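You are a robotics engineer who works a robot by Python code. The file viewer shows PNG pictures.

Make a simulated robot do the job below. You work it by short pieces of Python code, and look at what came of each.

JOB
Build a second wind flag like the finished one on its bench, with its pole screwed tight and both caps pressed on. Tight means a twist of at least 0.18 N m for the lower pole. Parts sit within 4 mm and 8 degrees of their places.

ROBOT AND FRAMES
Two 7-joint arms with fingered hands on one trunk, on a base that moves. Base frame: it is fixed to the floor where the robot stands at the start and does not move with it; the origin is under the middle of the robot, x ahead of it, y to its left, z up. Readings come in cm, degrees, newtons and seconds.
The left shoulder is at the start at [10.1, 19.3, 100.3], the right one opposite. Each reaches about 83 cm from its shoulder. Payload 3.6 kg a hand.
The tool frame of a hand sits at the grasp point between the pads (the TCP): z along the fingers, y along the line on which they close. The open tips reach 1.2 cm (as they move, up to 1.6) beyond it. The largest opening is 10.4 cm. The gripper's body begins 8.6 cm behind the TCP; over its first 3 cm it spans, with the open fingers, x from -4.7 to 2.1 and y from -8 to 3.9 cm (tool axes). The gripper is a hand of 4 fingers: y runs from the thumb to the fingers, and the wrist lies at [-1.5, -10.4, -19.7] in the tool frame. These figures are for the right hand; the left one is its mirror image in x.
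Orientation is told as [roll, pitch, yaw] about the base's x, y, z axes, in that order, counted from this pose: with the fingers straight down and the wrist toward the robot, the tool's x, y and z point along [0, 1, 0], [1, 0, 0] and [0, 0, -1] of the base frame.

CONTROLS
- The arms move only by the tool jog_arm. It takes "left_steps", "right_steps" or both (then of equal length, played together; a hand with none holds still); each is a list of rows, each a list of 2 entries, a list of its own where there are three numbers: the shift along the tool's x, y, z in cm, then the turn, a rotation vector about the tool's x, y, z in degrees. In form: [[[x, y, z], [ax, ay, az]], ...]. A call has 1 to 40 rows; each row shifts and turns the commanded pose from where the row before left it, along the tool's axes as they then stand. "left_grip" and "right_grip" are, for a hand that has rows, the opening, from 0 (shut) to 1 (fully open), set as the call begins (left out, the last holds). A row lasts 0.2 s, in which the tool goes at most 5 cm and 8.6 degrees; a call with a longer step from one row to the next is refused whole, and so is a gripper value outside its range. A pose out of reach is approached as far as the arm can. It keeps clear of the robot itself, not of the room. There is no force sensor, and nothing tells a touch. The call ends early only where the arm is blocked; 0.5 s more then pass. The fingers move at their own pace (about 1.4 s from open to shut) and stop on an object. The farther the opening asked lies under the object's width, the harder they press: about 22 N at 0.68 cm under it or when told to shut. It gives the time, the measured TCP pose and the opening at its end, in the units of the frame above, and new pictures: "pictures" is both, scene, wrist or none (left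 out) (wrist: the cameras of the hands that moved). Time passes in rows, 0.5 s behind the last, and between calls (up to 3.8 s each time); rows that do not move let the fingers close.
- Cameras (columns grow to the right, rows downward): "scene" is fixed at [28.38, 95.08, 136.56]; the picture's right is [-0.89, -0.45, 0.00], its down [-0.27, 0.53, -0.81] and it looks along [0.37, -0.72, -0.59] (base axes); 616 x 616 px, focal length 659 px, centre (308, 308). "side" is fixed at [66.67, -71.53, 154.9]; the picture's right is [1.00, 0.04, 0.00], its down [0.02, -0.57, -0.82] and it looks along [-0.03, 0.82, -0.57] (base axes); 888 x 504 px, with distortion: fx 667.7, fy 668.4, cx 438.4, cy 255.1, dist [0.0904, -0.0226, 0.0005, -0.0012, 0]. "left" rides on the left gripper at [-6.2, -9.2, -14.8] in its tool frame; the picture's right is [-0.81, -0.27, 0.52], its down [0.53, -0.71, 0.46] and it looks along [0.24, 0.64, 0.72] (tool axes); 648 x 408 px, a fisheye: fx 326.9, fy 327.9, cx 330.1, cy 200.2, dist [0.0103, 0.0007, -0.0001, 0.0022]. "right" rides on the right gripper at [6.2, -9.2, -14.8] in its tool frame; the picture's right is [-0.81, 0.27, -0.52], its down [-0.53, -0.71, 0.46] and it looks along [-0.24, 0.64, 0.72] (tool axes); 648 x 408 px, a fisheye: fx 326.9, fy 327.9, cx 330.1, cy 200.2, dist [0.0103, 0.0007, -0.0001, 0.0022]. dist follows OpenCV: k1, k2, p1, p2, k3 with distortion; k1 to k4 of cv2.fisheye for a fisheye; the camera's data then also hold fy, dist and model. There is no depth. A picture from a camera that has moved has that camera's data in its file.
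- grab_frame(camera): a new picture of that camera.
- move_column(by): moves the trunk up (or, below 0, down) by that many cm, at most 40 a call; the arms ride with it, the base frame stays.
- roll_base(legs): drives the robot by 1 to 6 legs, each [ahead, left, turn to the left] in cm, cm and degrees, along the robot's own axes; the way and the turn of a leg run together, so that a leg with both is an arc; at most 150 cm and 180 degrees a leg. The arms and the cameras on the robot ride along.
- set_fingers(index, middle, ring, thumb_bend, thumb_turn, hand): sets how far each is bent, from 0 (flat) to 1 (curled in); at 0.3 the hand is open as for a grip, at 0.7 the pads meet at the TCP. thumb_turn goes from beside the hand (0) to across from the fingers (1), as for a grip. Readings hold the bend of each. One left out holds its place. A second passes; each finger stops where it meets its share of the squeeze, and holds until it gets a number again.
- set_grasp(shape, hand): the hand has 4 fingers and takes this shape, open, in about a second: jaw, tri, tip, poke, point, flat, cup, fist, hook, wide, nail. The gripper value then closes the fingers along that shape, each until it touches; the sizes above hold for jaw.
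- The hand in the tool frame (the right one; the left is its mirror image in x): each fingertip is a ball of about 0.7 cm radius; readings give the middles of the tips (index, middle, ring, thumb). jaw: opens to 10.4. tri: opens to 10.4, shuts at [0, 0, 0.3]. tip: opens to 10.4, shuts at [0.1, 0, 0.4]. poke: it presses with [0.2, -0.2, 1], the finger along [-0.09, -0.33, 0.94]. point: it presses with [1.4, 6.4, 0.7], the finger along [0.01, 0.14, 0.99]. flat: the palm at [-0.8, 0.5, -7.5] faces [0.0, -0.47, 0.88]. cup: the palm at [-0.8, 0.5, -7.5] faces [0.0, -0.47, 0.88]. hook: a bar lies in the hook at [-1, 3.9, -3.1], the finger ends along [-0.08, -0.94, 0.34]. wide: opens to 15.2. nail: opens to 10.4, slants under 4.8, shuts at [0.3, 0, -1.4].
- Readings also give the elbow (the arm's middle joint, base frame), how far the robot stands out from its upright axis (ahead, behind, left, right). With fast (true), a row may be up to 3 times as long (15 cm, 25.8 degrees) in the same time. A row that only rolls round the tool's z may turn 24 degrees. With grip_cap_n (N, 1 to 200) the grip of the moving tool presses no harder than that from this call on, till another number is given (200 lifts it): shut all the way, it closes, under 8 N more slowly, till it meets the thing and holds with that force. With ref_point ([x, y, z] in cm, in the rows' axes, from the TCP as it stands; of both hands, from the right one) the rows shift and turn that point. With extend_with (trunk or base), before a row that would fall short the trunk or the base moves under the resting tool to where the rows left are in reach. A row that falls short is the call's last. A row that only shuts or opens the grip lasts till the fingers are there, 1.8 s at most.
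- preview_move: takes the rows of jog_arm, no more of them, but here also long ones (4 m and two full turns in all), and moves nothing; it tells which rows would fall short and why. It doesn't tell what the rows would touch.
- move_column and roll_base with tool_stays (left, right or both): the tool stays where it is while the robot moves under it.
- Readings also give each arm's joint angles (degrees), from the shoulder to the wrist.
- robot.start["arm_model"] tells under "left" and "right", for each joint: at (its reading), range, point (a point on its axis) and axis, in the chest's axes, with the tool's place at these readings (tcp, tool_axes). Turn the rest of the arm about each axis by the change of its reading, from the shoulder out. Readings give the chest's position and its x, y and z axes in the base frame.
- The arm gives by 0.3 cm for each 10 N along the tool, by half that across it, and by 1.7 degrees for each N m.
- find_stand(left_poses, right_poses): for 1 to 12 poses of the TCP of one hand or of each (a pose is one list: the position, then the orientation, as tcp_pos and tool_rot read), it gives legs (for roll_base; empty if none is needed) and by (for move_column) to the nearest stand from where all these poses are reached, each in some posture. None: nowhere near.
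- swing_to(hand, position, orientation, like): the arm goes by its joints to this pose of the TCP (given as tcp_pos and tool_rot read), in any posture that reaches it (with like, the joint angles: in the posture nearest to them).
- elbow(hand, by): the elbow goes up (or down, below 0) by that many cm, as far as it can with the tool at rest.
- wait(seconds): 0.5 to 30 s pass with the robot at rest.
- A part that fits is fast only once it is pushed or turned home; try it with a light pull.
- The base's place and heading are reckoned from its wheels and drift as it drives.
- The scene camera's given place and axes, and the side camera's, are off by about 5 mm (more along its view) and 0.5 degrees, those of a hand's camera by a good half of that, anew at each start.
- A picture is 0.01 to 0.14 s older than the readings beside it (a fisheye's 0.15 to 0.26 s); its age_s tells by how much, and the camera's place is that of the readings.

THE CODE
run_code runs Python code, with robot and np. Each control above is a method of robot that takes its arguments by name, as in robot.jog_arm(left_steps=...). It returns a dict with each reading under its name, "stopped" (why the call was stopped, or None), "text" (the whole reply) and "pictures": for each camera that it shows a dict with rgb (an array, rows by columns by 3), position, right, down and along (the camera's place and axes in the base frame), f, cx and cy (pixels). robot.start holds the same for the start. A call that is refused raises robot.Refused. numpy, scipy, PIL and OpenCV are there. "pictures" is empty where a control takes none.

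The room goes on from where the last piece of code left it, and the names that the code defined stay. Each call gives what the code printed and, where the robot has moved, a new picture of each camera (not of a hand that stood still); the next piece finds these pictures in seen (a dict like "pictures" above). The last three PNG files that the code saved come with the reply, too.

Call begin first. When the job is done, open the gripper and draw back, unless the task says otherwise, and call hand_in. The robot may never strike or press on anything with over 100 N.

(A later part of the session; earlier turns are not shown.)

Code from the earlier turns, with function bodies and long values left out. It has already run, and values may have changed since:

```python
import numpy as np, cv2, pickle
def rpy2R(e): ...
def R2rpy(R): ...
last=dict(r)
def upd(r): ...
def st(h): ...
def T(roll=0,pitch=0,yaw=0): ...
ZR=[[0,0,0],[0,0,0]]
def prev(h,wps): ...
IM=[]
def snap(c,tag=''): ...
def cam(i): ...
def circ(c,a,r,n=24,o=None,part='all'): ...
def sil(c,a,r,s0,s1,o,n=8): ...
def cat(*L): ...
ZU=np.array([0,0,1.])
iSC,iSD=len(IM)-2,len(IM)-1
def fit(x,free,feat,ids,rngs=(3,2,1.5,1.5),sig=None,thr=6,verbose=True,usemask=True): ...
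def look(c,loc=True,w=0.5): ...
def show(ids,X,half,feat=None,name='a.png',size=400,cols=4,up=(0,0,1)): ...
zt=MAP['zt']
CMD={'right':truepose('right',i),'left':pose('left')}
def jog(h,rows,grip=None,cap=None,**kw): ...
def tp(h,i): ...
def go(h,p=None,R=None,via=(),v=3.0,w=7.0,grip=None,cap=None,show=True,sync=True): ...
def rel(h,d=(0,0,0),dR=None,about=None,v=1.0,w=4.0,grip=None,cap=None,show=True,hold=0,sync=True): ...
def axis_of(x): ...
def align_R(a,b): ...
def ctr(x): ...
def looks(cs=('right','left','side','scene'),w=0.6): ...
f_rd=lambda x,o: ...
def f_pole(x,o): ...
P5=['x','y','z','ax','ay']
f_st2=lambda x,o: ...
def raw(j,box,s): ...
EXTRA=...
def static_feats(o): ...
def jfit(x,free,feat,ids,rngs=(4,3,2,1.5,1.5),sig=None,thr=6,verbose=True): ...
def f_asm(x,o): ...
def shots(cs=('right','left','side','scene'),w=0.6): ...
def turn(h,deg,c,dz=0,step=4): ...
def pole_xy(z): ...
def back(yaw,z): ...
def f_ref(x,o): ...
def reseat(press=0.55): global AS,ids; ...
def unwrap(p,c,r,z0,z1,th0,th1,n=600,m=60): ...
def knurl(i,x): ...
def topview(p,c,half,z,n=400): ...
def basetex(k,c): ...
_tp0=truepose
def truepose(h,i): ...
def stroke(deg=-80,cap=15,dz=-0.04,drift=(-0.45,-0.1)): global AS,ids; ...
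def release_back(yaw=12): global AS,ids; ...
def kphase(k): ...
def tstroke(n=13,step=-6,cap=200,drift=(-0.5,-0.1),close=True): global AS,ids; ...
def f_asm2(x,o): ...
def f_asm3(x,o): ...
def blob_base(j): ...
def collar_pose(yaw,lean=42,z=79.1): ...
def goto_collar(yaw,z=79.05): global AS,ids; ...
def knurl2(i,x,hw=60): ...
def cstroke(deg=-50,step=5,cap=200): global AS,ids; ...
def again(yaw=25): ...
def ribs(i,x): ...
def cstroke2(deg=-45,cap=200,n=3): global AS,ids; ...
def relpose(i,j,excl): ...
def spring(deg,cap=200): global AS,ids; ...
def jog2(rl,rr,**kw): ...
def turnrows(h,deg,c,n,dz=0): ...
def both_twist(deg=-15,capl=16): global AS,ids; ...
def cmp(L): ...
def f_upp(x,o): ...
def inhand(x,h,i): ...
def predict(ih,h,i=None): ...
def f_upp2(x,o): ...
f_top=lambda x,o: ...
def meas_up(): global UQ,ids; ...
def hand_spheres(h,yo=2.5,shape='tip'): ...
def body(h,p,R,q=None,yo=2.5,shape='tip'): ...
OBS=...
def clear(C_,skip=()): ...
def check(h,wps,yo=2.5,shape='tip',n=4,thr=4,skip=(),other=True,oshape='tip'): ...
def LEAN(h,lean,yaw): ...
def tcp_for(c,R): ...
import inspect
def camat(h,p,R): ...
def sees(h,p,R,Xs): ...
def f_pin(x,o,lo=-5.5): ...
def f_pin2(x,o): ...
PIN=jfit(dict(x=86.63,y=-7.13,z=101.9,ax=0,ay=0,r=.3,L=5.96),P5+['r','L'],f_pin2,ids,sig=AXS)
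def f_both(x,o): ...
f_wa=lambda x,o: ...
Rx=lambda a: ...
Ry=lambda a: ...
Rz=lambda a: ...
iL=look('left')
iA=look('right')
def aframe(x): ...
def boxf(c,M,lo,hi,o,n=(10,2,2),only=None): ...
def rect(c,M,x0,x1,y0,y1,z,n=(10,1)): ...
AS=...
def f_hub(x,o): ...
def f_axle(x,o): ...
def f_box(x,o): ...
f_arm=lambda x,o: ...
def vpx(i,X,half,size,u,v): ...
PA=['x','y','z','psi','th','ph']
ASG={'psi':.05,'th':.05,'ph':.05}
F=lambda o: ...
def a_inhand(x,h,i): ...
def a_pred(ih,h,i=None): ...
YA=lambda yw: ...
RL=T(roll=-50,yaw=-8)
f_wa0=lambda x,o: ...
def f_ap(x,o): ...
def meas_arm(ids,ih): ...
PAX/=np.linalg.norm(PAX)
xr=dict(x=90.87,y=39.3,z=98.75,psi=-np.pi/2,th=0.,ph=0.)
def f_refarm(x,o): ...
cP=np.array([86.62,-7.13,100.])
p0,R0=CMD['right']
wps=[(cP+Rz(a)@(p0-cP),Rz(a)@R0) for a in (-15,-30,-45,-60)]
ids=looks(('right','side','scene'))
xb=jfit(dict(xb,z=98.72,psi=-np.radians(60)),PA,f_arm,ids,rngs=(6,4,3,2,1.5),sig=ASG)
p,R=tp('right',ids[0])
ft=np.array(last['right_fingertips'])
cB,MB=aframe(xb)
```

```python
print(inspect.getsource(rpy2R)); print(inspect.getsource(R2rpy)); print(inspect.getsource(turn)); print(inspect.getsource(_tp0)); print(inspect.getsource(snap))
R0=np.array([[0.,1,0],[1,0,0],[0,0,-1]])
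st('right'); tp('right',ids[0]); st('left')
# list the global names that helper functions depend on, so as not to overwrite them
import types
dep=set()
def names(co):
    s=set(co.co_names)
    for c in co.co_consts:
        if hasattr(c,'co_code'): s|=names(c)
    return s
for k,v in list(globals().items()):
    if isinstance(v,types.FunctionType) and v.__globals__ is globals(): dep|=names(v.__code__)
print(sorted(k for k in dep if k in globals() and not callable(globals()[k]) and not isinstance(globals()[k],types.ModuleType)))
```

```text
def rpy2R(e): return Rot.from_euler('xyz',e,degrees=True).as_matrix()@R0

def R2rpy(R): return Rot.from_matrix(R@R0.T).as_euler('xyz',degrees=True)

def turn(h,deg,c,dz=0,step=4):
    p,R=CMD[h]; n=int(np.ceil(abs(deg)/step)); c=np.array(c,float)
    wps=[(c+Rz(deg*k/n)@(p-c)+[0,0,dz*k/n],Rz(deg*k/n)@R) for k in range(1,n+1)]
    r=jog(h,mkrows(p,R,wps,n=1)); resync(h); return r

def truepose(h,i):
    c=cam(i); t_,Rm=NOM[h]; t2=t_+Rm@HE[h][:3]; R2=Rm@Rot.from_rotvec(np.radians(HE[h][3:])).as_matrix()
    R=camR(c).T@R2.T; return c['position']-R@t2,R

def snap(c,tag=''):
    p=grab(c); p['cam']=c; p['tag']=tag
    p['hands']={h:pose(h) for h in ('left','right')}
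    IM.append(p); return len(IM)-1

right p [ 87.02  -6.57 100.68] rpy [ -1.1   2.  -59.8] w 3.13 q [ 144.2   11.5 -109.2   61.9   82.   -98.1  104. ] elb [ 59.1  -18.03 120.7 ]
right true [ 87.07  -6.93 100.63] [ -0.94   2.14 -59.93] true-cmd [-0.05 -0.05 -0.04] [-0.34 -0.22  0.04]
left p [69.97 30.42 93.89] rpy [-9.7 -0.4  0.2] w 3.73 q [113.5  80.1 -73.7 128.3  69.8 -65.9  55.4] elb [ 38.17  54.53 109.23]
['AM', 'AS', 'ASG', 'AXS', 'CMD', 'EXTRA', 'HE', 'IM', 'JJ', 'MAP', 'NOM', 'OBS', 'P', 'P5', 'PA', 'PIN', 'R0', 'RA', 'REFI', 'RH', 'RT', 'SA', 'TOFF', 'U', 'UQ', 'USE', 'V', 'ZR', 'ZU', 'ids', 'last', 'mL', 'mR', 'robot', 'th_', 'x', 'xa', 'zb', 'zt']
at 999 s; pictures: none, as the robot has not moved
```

```python
rel('right',-0.42*MB[:,1]+[0,0,0.25],v=0.3,show=False)
turn('right',31,cP,step=4)
jog('right',[ZR],grip=0.0,cap=8); jog('right',[ZR]*4); print(last['right_gripper_width'],last['right_fingertips'])
ids=looks(('right','side'))
xb=jfit(xb,PA,f_arm,ids,rngs=(6,4,3,2,1.5),sig=ASG); print(np.degrees(xb['psi']))
turn('right',-90-np.degrees(xb['psi']),cP,step=2.5)
jog('right',[ZR]*3)
jog('right',[ZR],grip=0.36,cap=12); jog('right',[ZR]*2)
rel('right',(0,0,4.5),v=1.0,show=False)
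go('right',(84,-12,107),T(yaw=-10),v=1.5,w=5)
ids=looks()
xb=jfit(dict(xb,psi=-np.pi/2),PA,f_arm,ids,rngs=(6,4,3,2,1.5),sig=ASG); print(np.degrees(xb['psi']))
show(ids,np.array([86.6,-4.2,99.5]),14,lambda o:f_arm(xb,o),name='a.png',size=420,cols=4)
```

```text
1.56 [[0.87, 1.47, 0.41], [-0.99, 1.53, 0.44], [-2.5, -0.46, -6.58], [-0.06, -1.56, 0.27]]
loc 991 right [ 0.03  0.03  0.1   0.08  0.03 -0.02] n 72 / 92
{'x': 86.61, 'y': -7.097, 'z': 98.81, 'psi': -1.019, 'th': -0.045, 'ph': 0.007} sd 0.037 med 0.23 n 530 / 721
-58.3737588795253
right p [ 83.94 -11.81 106.99] rpy [ -0.4  -0.2 -10.1] w 3.47 q [ 152.1   38.6 -102.    90.2   80.1  -78.6   61.8] elb [ 53.15 -31.71 122.39]
loc 993 right [ 0.04  0.01  0.05 -0.11  0.03  0.12] n 102 / 117
loc 994 left [-0.01  0.08  0.22 -0.06  0.21  0.09] n 187 / 202
{'x': 86.648, 'y': -7.109, 'z': 98.791, 'psi': -1.528, 'th': -0.024, 'ph': 0.004} sd 0.017 med 0.15 n 1334 / 1565
-87.57603288220552
at 1015 s; pictures: scene, right, side, a.png
```

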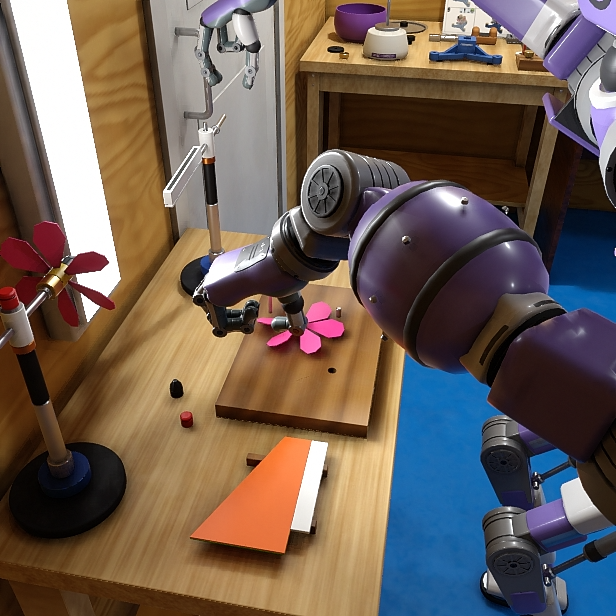

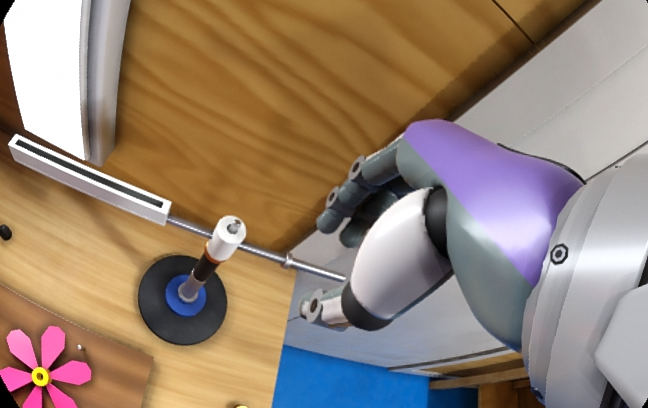

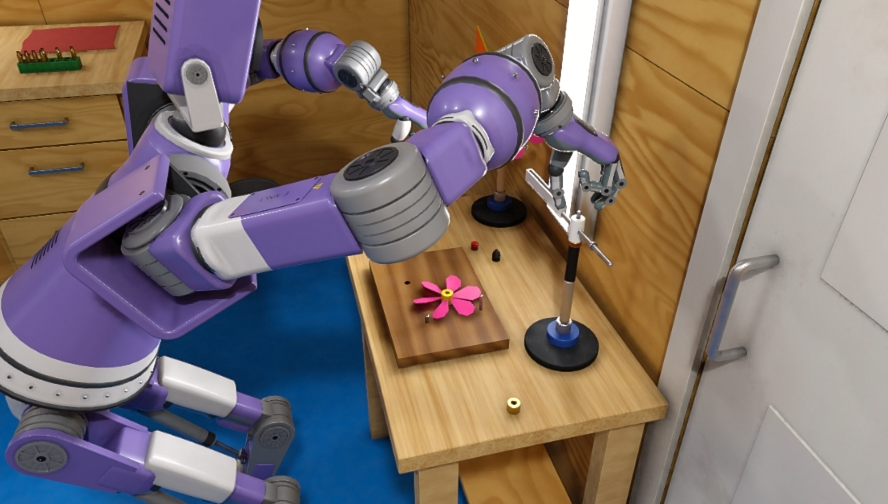

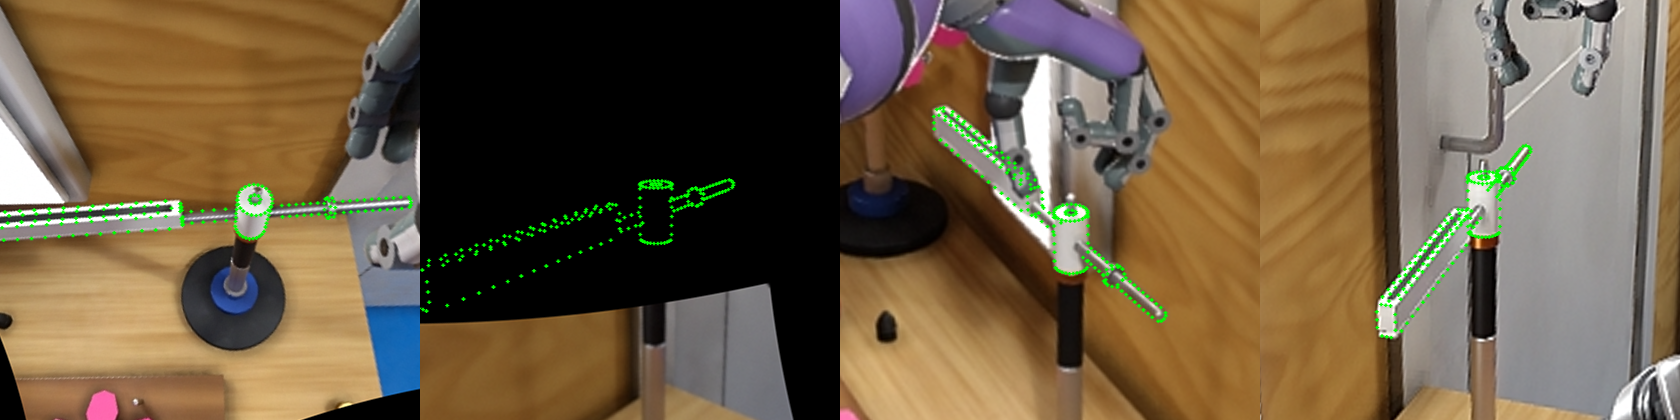

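```python
XARM=dict(xb); cB,MB=aframe(XARM)
def set_arm_obs(x):
    c,M=aframe(x)
    OBS['axle']=('cap',list(c),list(c+M[:,0]*AS['end']),0.6)
    OBS['tail']=('cap',list(c+M[:,2]*.5),list(c+M[:,0]*AS['b0']+M[:,2]*.5),1.25)
set_arm_obs(XARM)
check('right',[((77,-21,105),T(roll=20)),((76,-22,90),T(roll=42)),((83,-16,88.5),T(roll=42))],yo=2.6,shape='tri',thr=5)
sees('right',(83,-16,88.5),T(roll=42),[(86.6,-7.2,102),(86.6,-7.2,104),(86.6,-7.2,78)])
check('left',[((80.9,26.4,82),T()),((80.9,26.4,75.4),T())],yo=2.4,shape='tri',thr=5)
```

```text
[ 77. -21. 105.] q [147.  70. -96. 104.  95. -64.  42.] err 0.00 {}
[ 76. -22.  90.] q [ 123.   80. -102.  102.  119.  -30.   17.] err 0.02 {}
[ 83.  -16.   88.5] q [ 122.   63. -104.   91.  116.  -25.   24.] err 0.00 {'axle': (3.0, 3)}
cam [ 73.6 -21.3 103.8] [(151, 23, 'ok', 19.3), (139, -10, 'OUT', 19.2), (269, 276, 'ok', 32.2)]
[80.9 26.4 82. ] q [106.  54. -83. 104.  48. -64.  58.] err 0.00 {'refprop': (0.5, 17), 'board': (4.9, 5)}
[80.9 26.4 75.4] q [ 99.  52. -85.  99.  41. -57.  61.] err 0.00 {'board': (0.9, 6), 'refprop': (1.3, 17), 'nose': (2.9, 1), 'red': (0.9, 5), 'table': (0.2, 0), 'vane': (2.5, 6)}
at 1015 s; pictures: none, as the robot has not moved
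```

```python
for yw in (-30,30,50):
    check('left',[((80.9,26.4,80),T(yaw=yw)),((80.9,26.4,75.4),T(yaw=yw))],yo=2.4,shape='tri',thr=5)
```

```text
[80.9 26.4 80. ] q [104.  57. -83.  96.  71. -46.  13.] err 0.01 {'refprop': (1.5, 17), 'table': (4.8, 0), 'board': (3.9, 5), 'nose': (3.7, 0), 'red': (3.5, 0), 'vane': (4.7, 5)}
[80.9 26.4 75.4] q [ 99.  55. -84.  92.  68. -41.  12.] err 0.00 {'table': (0.2, 0), 'board': (2.6, 5), 'refprop': (2.6, 17), 'nose': (1.3, 1), 'red': (0.9, 5), 'vane': (2.0, 6)}
[80.9 26.4 80. ] q [104.  46. -84. 102.  39. -84.  90.] err 0.01 {'refprop': (1.5, 4), 'table': (4.8, 9), 'board': (2.9, 5), 'red': (3.5, 0)}
[80.9 26.4 75.4] q [100.  44. -86.  98.  35. -79.  92.] err 0.00 {'table': (0.2, 0), 'board': (-0.2, 6), 'refprop': (2.5, 4), 'red': (0.9, 5), 'nose': (4.7, 1), 'vane': (4.2, 13)}
[80.9 26.4 80. ] q [105.  39. -84.  96.  40. -97. 106.] err 0.01 {'refprop': (1.7, 4), 'table': (4.8, 9), 'board': (3.1, 5), 'red': (3.5, 0), 'tail': (3.8, 23)}
[80.9 26.4 75.4] q [101.  38. -86.  92.  37. -92. 108.] err 0.00 {'table': (0.2, 0), 'board': (0.3, 6), 'refprop': (2.6, 4), 'nose': (4.2, 5), 'red': (0.9, 5), 'tail': (4.3, 23), 'vane': (3.5, 13)}
at 1015 s; pictures: none, as the robot has not moved
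```

```python
OBS.pop('refprop')
def ring_obs(name,c):
    for k in range(6):
        a0,a1=k*np.pi/3,(k+1)*np.pi/3
        OBS[name+str(k)]=('cap',[c[0]+4.6*np.cos(a0),c[1],c[2]+4.6*np.sin(a0)],[c[0]+4.6*np.cos(a1),c[1],c[2]+4.6*np.sin(a1)],1.5)
ring_obs('rp',(90.87,31.2,98.8)); OBS['refaxle']=('cap',[90.87,27.2,98.8],[90.87,39,98.8],1.1)
go('right',(83,-16,89.5),T(roll=42),via=[((77,-21,105),T(roll=20)),((76,-22,90),T(roll=42))],v=2.5)
upd(robot.set_grasp(shape='tri',hand='left')); jog('left',[ZR],grip=0.28,cap=10)
RC=T(yaw=-10)
check('left',[((76,27,84),RC),((80.9,26.4,78),RC),((80.9,26.4,75.4),RC)],yo=2.2,shape='tri',thr=4.5,oshape='tri')
go('left',(80.85,26.2,77.6),RC,via=[((76,27,84),RC)],v=1.5)
ids=looks(('left','side','scene','right')); p,R=tp('left',ids[0]); ft=np.array(last['left_fingertips']); W=p+ft@R.T; print(W)
show(ids,np.array([80.9,26.38,75.8]),3,[W],name='a.png',size=420,cols=4)
```

```text
right p [ 83.01 -15.8   89.6 ] rpy [41.5 -0.2  0.1] w 3.47 q [ 124.7   63.5 -104.    92.5  113.1  -26.8   27.6] elb [ 46.51 -40.94 109.88]
[76. 27. 84.] q [110.  64. -86. 116.  54. -59.  50.] err 0.00 {}
[80.9 26.4 78. ] q [105.  55. -88. 100.  50. -51.  48.] err 0.00 {'board': (2.1, 5), 'red': (1.8, 0), 'vane': (3.7, 5), 'table': (2.8, 0), 'nose': (3.4, 0)}
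[80.9 26.4 75.4] q [102.  54. -89.  98.  48. -48.  49.] err 0.00 {'table': (0.2, 0), 'board': (1.5, 6), 'nose': (2.3, 1), 'red': (0.7, 0), 'vane': (2.3, 6)}
left p [80.69 26.75 77.59] rpy [ 0.4 -0.2 -9.4] w 2.89 q [102.1  55.1 -85.3 100.4  48.6 -52.2  48. ] elb [ 49.19  48.13 102.77]
loc 997 left [ 0.11  0.16  0.11 -0.12  0.25  0.16] n 93 / 97
loc 1000 right [ 0.15  0.   -0.02 -0.08 -0.09  0.25] n 208 / 231
left true [80.87 26.5  77.53] [ 0.39  0.02 -9.68] true-cmd [ 0.02  0.3  -0.07] [ 0.39 -0.05  0.32]
[[82.75 25.24 77.12]
 [83.11 26.98 77.14]
 [80.6  29.09 83.01]
 [78.78 26.81 77.26]]
at 1027 s; pictures: scene, right, left, side, a.png
```

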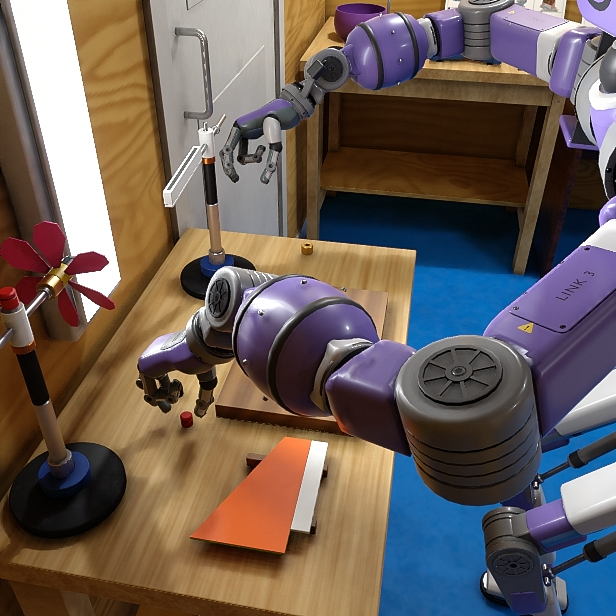

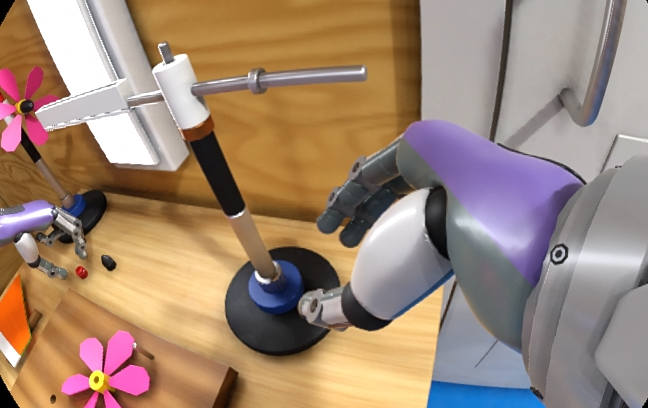

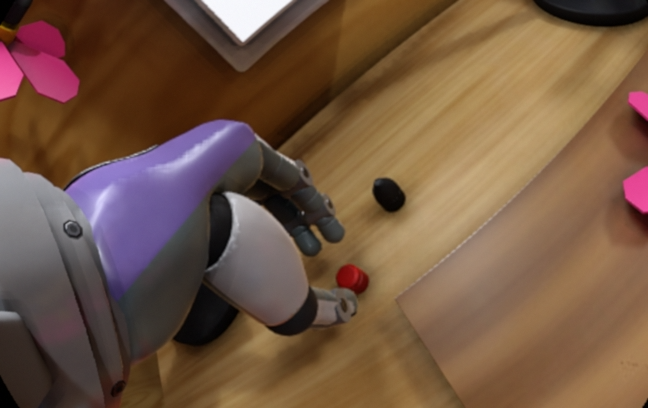

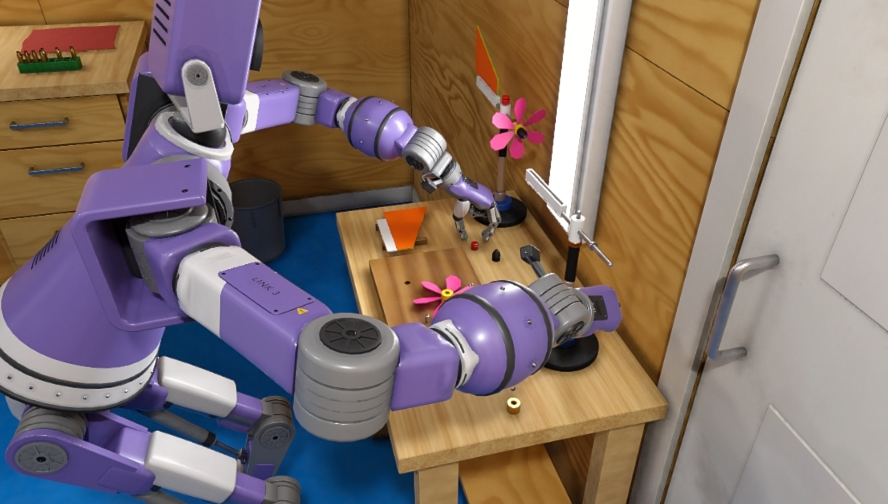

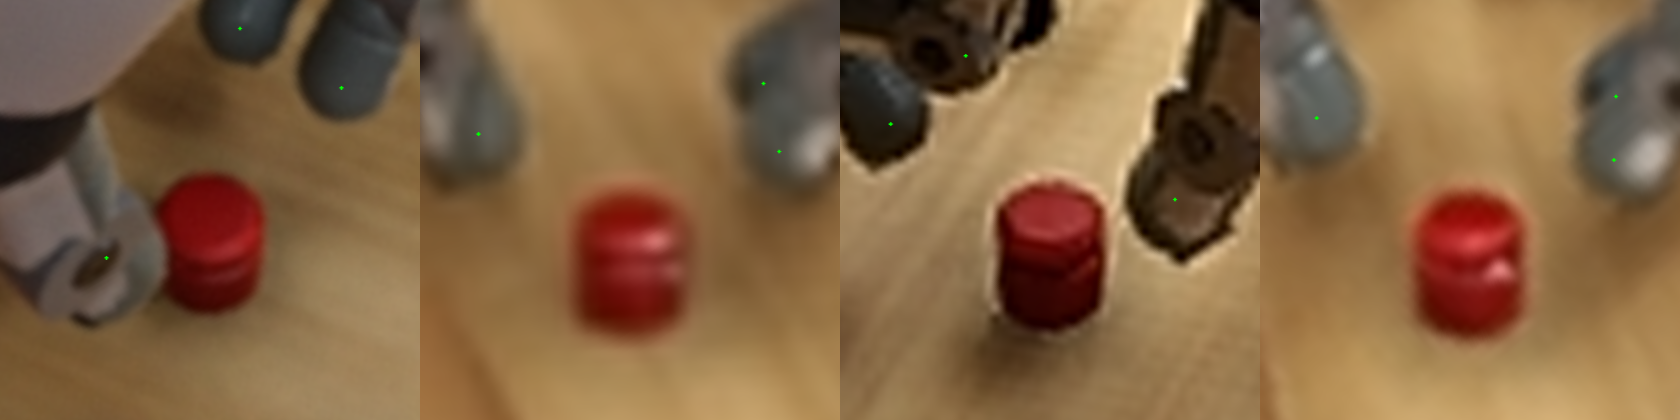

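```python
def f_red(x,o):
    a=axis_of(x); b=ctr(x); r=x.get('r',RS['r']); h=x.get('h',RS['h'])
    return cat(sil(b,a,r,0.05,h-.15,o,6),circ(b,a,r-.03,20,o,'near'),circ(b+a*h,a,r-.07,20,o,'far' if (o-b)@a>h else 'near'))
RS=dict(r=.77,h=1.7)
xc=fit(dict(x=80.9,y=26.38,z=zt,ax=0,ay=0,r=.77,h=1.7),['x','y','r','h'],f_red,ids+[iA,iL],rngs=(3,2,1.5,1))
RS.update(r=float(xc['r']),h=float(xc['h']))
xcr=fit(dict(x=90.87,y=39.3,z=101.0,ax=0,ay=0),['x','y','z'],lambda x,o:cat(sil(ctr(x),ZU,RS['r'],.1,RS['h']-.15,o,6),circ(ctr(x)+[0,0,RS['h']],ZU,RS['r']-.07,20,o,'far')),[7,8,iSC,iSD],rngs=(4,3,2,1.5,1))
xr=fit(xr,['x','y','z','psi','th'],f_refarm,[7,8,15,iL,iSC,iSD],sig=ASG)
show([7,8,iSC,iSD],np.array([90.87,39.3,101.2]),2.5,[lambda o:f_red(xcr,o),lambda o:f_hub(xr,o)],name='b.png',size=420,cols=4)
m=(W[0]+W[1])/4+W[3]/2
d=np.array([xc['x'],xc['y'],zt+1.0])-m-R[:,1]*0.12; print(d)
rel('left',[d[0],d[1],-0.8],v=0.5,show=False); rel('left',[0,0,d[2]+0.8],v=0.4,show=False)
i0=look('left'); p,R=tp('left',i0); W=p+np.array(last['left_fingertips'])@R.T; print(W)
jog('left',[ZR],grip=0.0,cap=8); jog('left',[ZR]*5); print(last['left_gripper_width'],last['left_fingertips'])
rel('left',(0,0,1.2),v=0.4,show=False)
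EXTRA.pop('red'); OBS.pop('red')
ids=looks(('left','side','scene','right')); tp('left',ids[0])
xc=fit(dict(x=xc['x'],y=xc['y'],z=zt+1.2,ax=0,ay=0),P5,f_red,ids,rngs=(4,3,2,1.5,1),sig={'ax':.1,'ay':.1})
IHC=inhand(xc,'left',ids[0]); print(IHC,last['left_gripper_width'])
show(ids,ctr(xc)+[0,0,1],2.5,lambda o:f_red(xc,o),name='a.png',size=420,cols=4)
```

```text
{'x': 80.893, 'y': 26.384, 'r': 0.786, 'h': 1.553} sd [0.009, 0.007, 0.006, 0.019] med 0.13 n 177 / 189
{'x': 90.84, 'y': 39.317, 'z': 101.151} sd [0.018, 0.011, 0.012] med 0.24 n 72 / 77
{'x': 90.848, 'y': 39.31, 'z': 98.868, 'psi': -1.575, 'th': -0.003} sd [0.014, 0.008, 0.008, 0.002, 0.001] med 0.36 n 269 / 417
[-0.08 -0.06 -2.07]
  !! off command left [-0.06  0.66 -0.04] [ 0.34 -0.36  0.6 ]
loc 1001 left [ 0.07  0.06  0.17 -0.07  0.21  0.14] n 72 / 78
left true [80.82 26.56 75.5 ] [ 0.35 -0.13 -9.67] true-cmd [ 0.06  0.42 -0.02] [ 0.32 -0.19  0.33]
[[82.71 25.3  75.1 ]
 [83.07 27.04 75.11]
 [80.54 29.16 80.98]
 [78.74 26.87 75.23]]
0.67 [[-0.91, 1.2, 0.37], [0.85, 0.76, 0.37], [2.5, -0.44, -6.54], [-0.03, -1.33, 0.34]]
  !! off command left [ 0.12  0.61 -0.03] [ 0.34 -0.36  0.6 ]
loc 1002 left [ 0.1   0.01  0.1  -0.04  0.22  0.2 ] n 70 / 70
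loc 1005 right [ 0.16 -0.   -0.   -0.11 -0.1   0.25] n 179 / 206
left true [80.89 26.5  76.57] [ 0.4  -0.17 -9.65] true-cmd [ 0.13  0.35 -0.16] [ 0.36 -0.23  0.35]
{'x': 80.967, 'y': 26.262, 'z': 75.147, 'ax': 0.029, 'ay': -0.034} sd [0.024, 0.019, 0.016, 0.028, 0.024] med 0.14 n 102 / 112
(array([-0.23,  0.11,  1.42]), array([-0.02,  0.04, -1.  ])) 0.66
at 1034 s; pictures: scene, left, side, b.png, a.png
```

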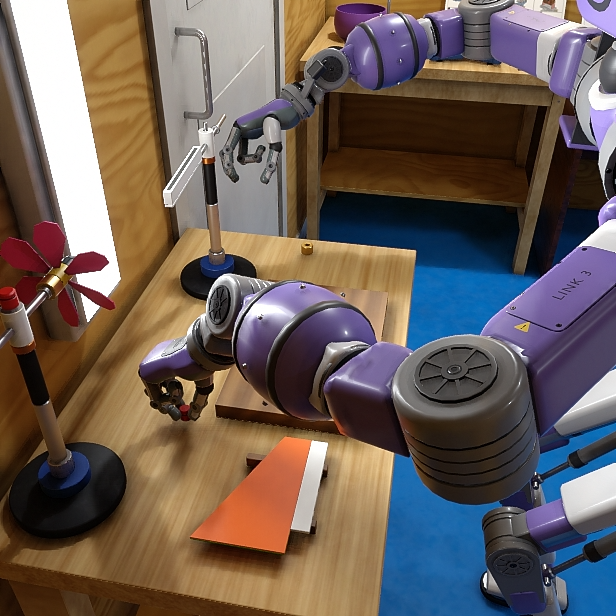

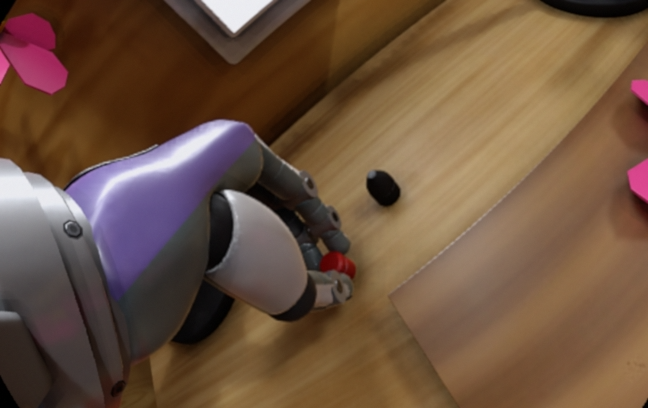

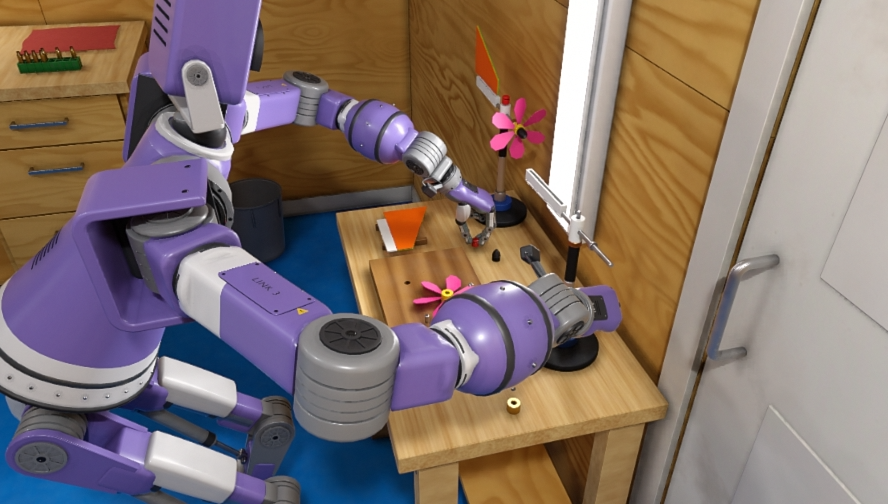

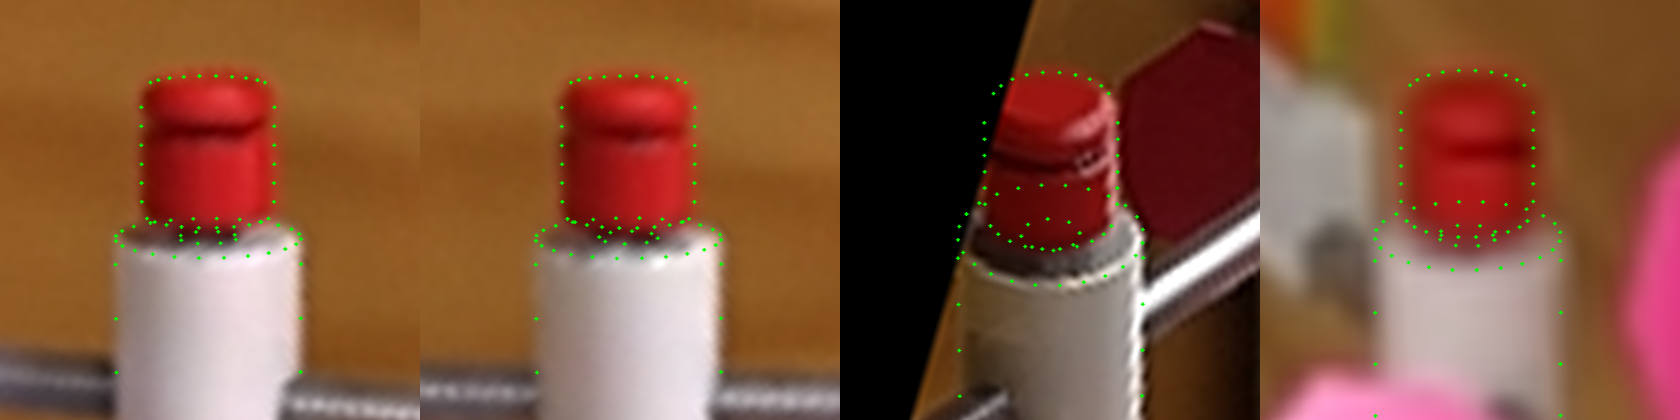

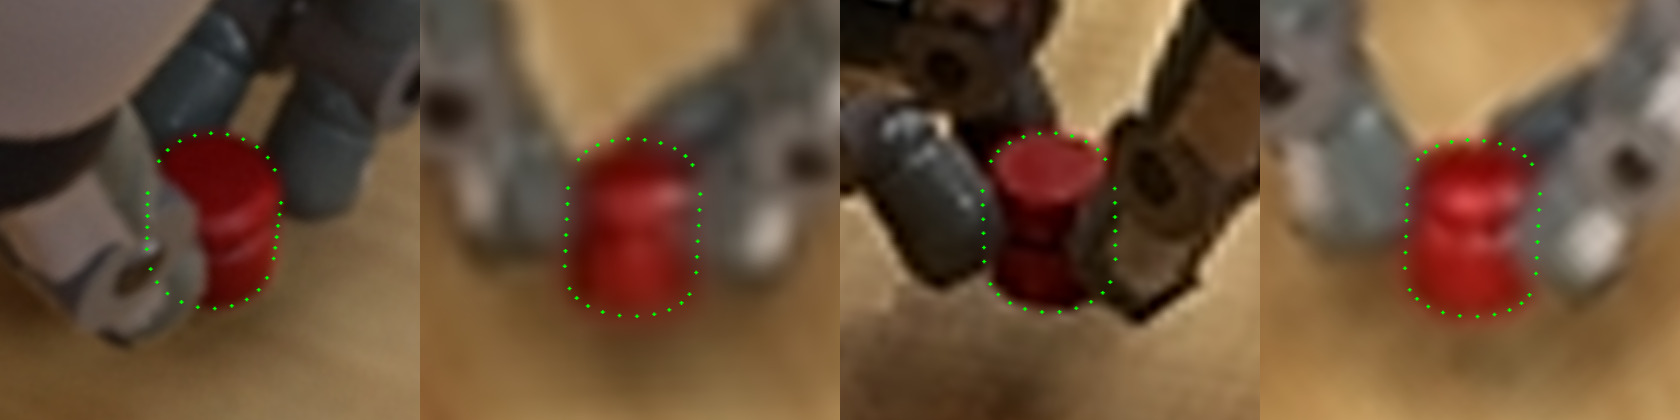

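```python
PIN.update(x=86.615,y=-7.16,z=101.93)
check('left',[((76,25,82),RC),((76,10,106),RC),((86.6,-7,106),RC),((86.6,-7,104.2),RC)],yo=1.5,shape='tri',thr=4.5,oshape='tri')
go('left',(86.55,-7.0,104.3),RC,via=[((76,25,82),RC),((76,10,106),RC),((86.55,-7,106),RC)],v=2)
def f_cp(x,o):
    P_=dict(PIN,x=x['px'],y=x['py']); a=axis_of(P_); b=ctr(P_)
    L=[f_red(x,o),sil(b,a,.875,-12.5,-6.6,o,8),sil(b,a,1.1,-4.9,-1.4,o,5)]
    top=min(-.15,x['z']-101.93-.35)
    if top>-0.6: L.append(sil(b,a,.3,-0.85,top,o,4))
    return cat(*L)
def meas_cap(ids,ih):
    x=jfit(dict(predict(ih,'left',ids[1]),px=PIN['x'],py=PIN['y']),P5+['px','py'],f_cp,ids,rngs=(4,3,2,1.5,1.5),sig={'ax':.05,'ay':.05,'px':.05,'py':.05})
    tp('left',ids[1]); print(last['left_gripper_width']); return x
ids=looks(); xc=meas_cap(ids,IHC); IHC=inhand(xc,'left',ids[1]); print(IHC)
show(ids,np.array([86.6,-7.16,102.4]),2.2,lambda o:f_cp(xc,o),name='a.png',size=420,cols=4)
```

```text
[76. 25. 82.] q [106.  61. -85. 115.  49. -60.  54.] err 0.00 {'table': (2.8, 0), 'board': (1.4, 5), 'nose': (3.7, 1), 'vane': (3.8, 5)}
[ 76.  10. 106.] q [134.  34. -74. 106.  72. -91.  61.] err 0.01 {}
[ 86.6  -7.  106. ] q [136.  -5. -79.  52.  67. -81.  47.] err 0.02 {'pole': (2.2, 0)}
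[ 86.6  -7.  104.2] q [135.  -4. -80.  54.  66. -80.  49.] err 0.00 {'pole': (0.6, 0), 'tail': (2.8, 0), 'axle': (3.9, 0)}
left p [ 86.62  -6.56 104.1 ] rpy [ 0.5 -0.2 -9.9] w 0.66 q [138.7  -3.4 -86.9  54.9  73.1 -76.6  50.5] elb [ 60.11  19.51 118.01]
loc 1006 right [ 0.15 -0.01 -0.03 -0.09 -0.07  0.26] n 193 / 211
loc 1007 left [0.13 0.07 0.21 0.04 0.   0.01] n 87 / 105
{'x': 86.63, 'y': -7.225, 'z': 102.667, 'ax': -0.042, 'ay': 0.022, 'px': 86.621, 'py': -7.169} sd 0.024 med 0.13 n 1027 / 1199
left true [ 86.58  -6.91 103.96] [ 0.49 -0.15 -9.99] true-cmd [ 0.03  0.09 -0.34] [ 0.46 -0.23  0.01]
0.66
(array([-0.32,  0.1 ,  1.29]), array([ 0.02, -0.04, -1.  ]))
at 1041 s; pictures: scene, left, side, a.png
```

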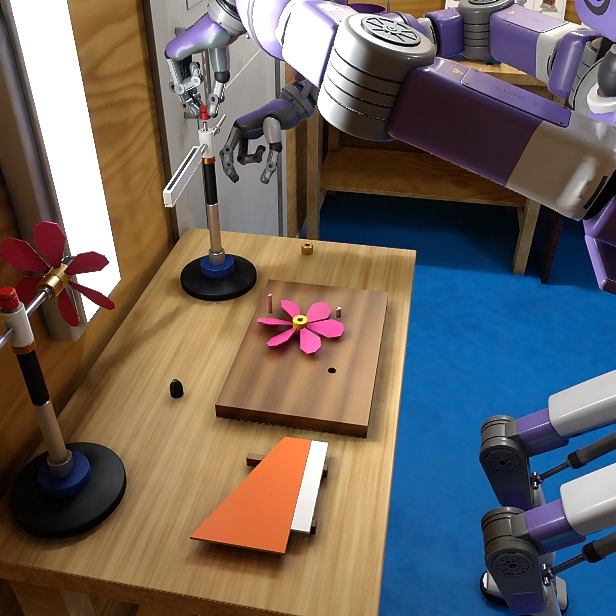

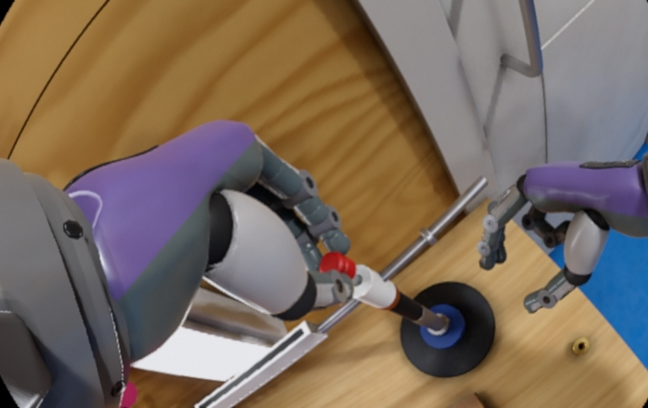

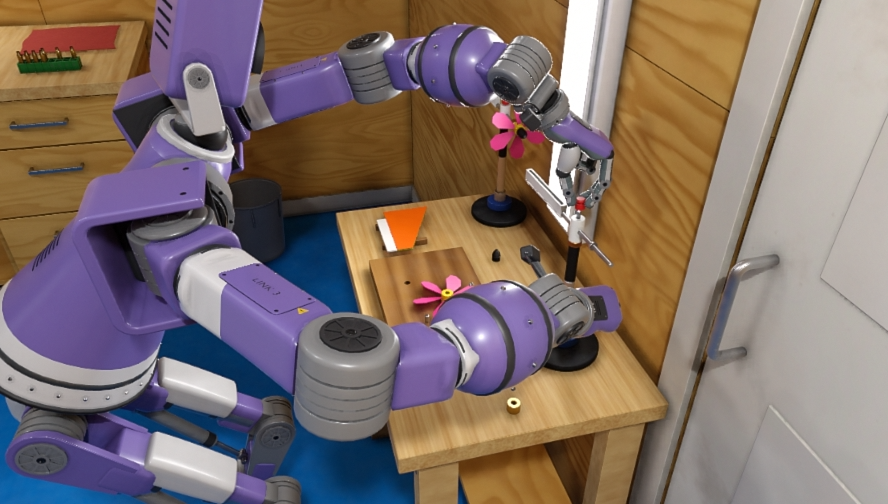

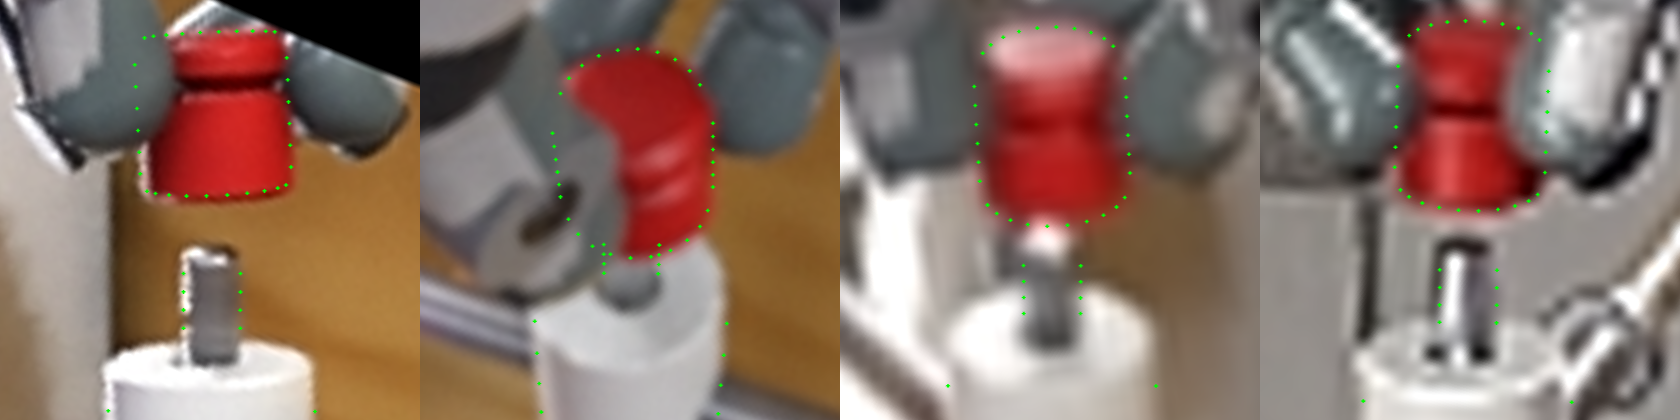

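```python
PIN.update(x=xc['px'],y=xc['py'])
rel('left',np.array([PIN['x'],PIN['y'],102.22])-ctr(xc),align_R(axis_of(xc),PAX),about=ctr(xc),v=0.3,w=1.5,show=False,hold=1)
RS['h']=1.6
ids=looks(); xc=meas_cap(ids,IHC); IHC=inhand(xc,'left',ids[1]); print(IHC)
show(ids,np.array([86.6,-7.16,102.4]),2.2,lambda o:f_cp(xc,o),name='a.png',size=420,cols=4)
```

```text
loc 1010 right [ 0.16  0.   -0.01 -0.11 -0.09  0.27] n 196 / 212
loc 1011 left [ 0.14  0.03  0.14 -0.02  0.11 -0.13] n 91 / 107
{'x': 86.638, 'y': -7.099, 'z': 102.178, 'ax': -0.026, 'ay': -0.02, 'px': 86.624, 'py': -7.177} sd 0.024 med 0.14 n 1039 / 1211
left true [ 86.64  -6.82 103.47] [ 1.56  2.26 -9.92] true-cmd [ 0.04  0.16 -0.38] [ 0.27 -0.25  0.02]
0.66
(array([-0.31,  0.09,  1.29]), array([ 0.  , -0.06, -1.  ]))
at 1043 s; pictures: scene, left, side, a.png
```

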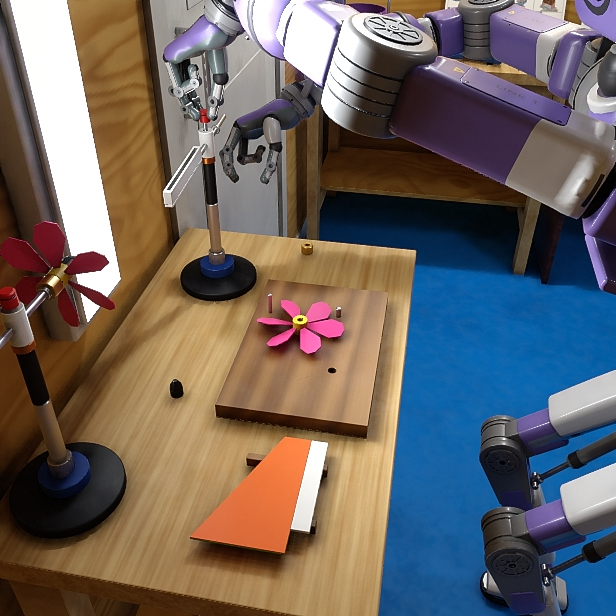

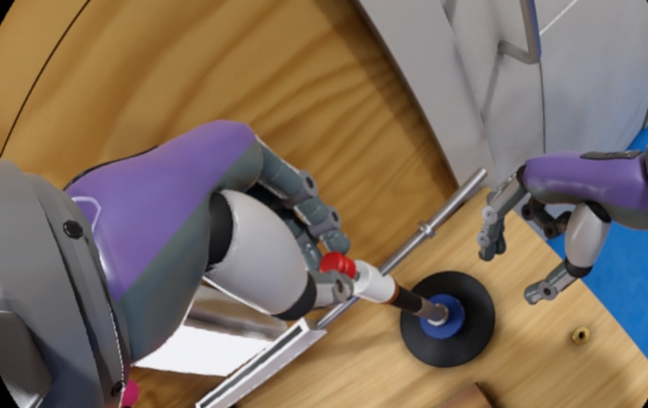

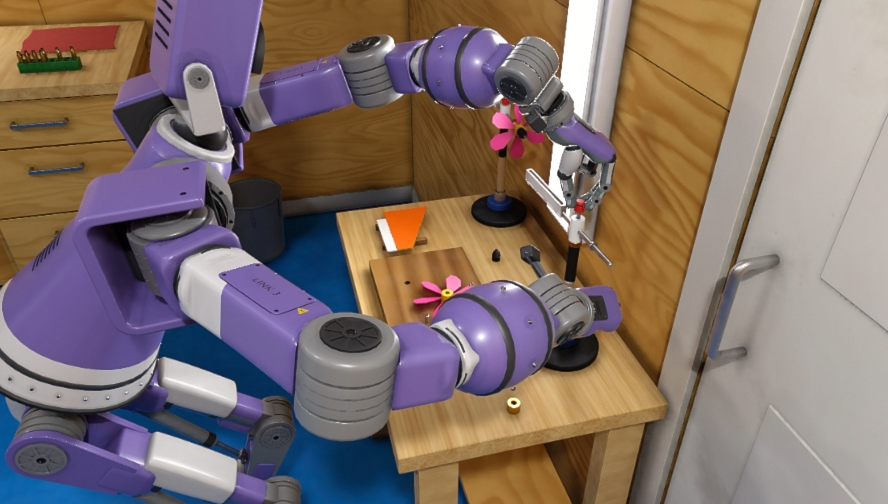

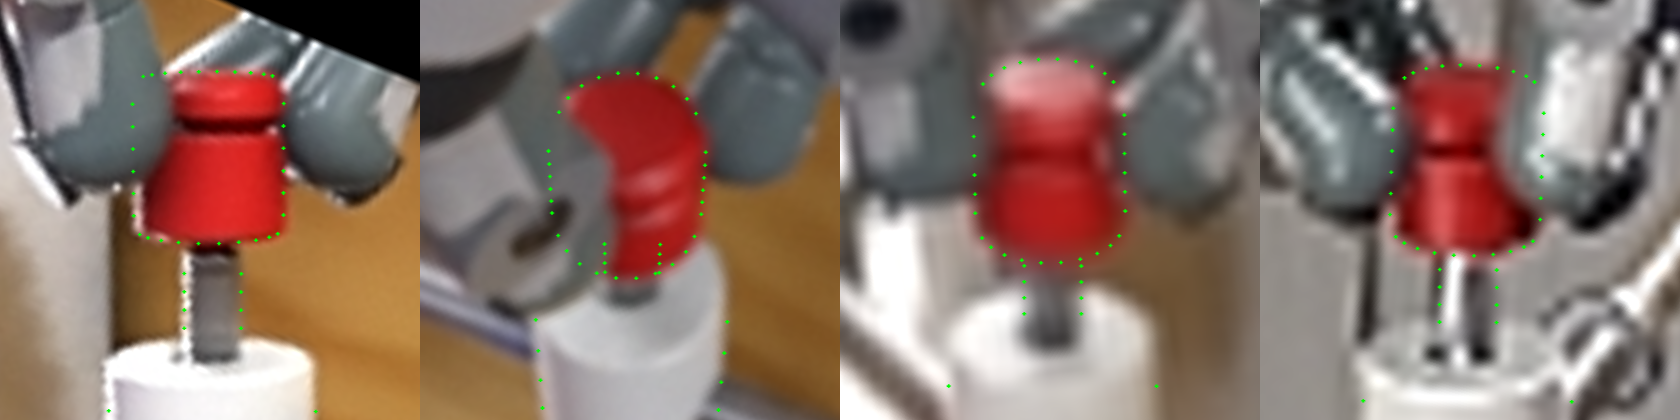

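```python
rel('left',(-0.01,-0.06,-0.1),v=0.2,show=False,hold=1)
for dz in (0.35,0.3,0.3):
    rel('left',(0,0,-dz),v=0.12,show=False)
    ids=looks(); xc=meas_cap(ids,IHC); ih=inhand(xc,'left',ids[1]); print(ih)
    if abs(ih[0][2]-IHC[0][2])>0.12 or (truepose('left',ids[1])[0]-CMD['left'][0])[2]>-0.15: print('resist'); break
show(ids,np.array([86.6,-7.16,102.0]),2.2,lambda o:f_cp(xc,o),name='a.png',size=420,cols=4)
```

```text
!! off command left [ 0.16  0.41 -0.42] [ 0.28 -0.42  0.04]
loc 1014 right [ 0.16  0.   -0.01 -0.11 -0.09  0.27] n 196 / 213
loc 1015 left [ 0.09  0.04  0.15  0.06  0.08 -0.02] n 88 / 109
{'x': 86.652, 'y': -7.155, 'z': 101.577, 'ax': -0.001, 'ay': -0.01, 'px': 86.631, 'py': -7.183} sd 0.025 med 0.13 n 1012 / 1182
left true [ 86.67  -6.88 102.91] [  1.58   2.25 -10.07] true-cmd [ 0.07  0.17 -0.5 ] [ 0.29 -0.26 -0.13]
0.57
(array([-0.31,  0.09,  1.32]), array([ 0.02, -0.04, -1.  ]))
loc 1018 right [ 0.15  0.   -0.02 -0.11 -0.08  0.26] n 195 / 211
loc 1019 left [0.14 0.08 0.18 0.06 0.22 0.11] n 84 / 108
{'x': 86.664, 'y': -7.145, 'z': 101.365, 'ax': -0.005, 'ay': -0.028, 'px': 86.629, 'py': -7.187} sd 0.025 med 0.13 n 1008 / 1184
left true [ 86.65  -6.87 102.73] [  1.59   2.27 -10.  ] true-cmd [ 0.05  0.18 -0.38] [ 0.3  -0.25 -0.06]
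0.52
(array([-0.3 ,  0.12,  1.35]), array([-0.  , -0.04, -1.  ]))
  !! off command left [ 0.13  0.54 -0.28] [ 0.29 -0.42  0.14]
loc 1022 right [ 0.15  0.   -0.01 -0.11 -0.08  0.27] n 199 / 215
loc 1023 left [ 0.1   0.08  0.13 -0.15 -0.02 -0.07] n 93 / 110
{'x': 86.674, 'y': -7.145, 'z': 101.057, 'ax': -0.018, 'ay': -0.023, 'px': 86.627, 'py': -7.188} sd 0.025 med 0.13 n 1016 / 1185
left true [ 86.64  -6.84 102.36] [ 1.58  2.25 -9.85] true-cmd [ 0.05  0.2  -0.45] [ 0.29 -0.27  0.09]
0.8
(array([-0.33,  0.13,  1.29]), array([ 0.  , -0.05, -1.  ]))
at 1049 s; pictures: scene, left, side, a.png
```

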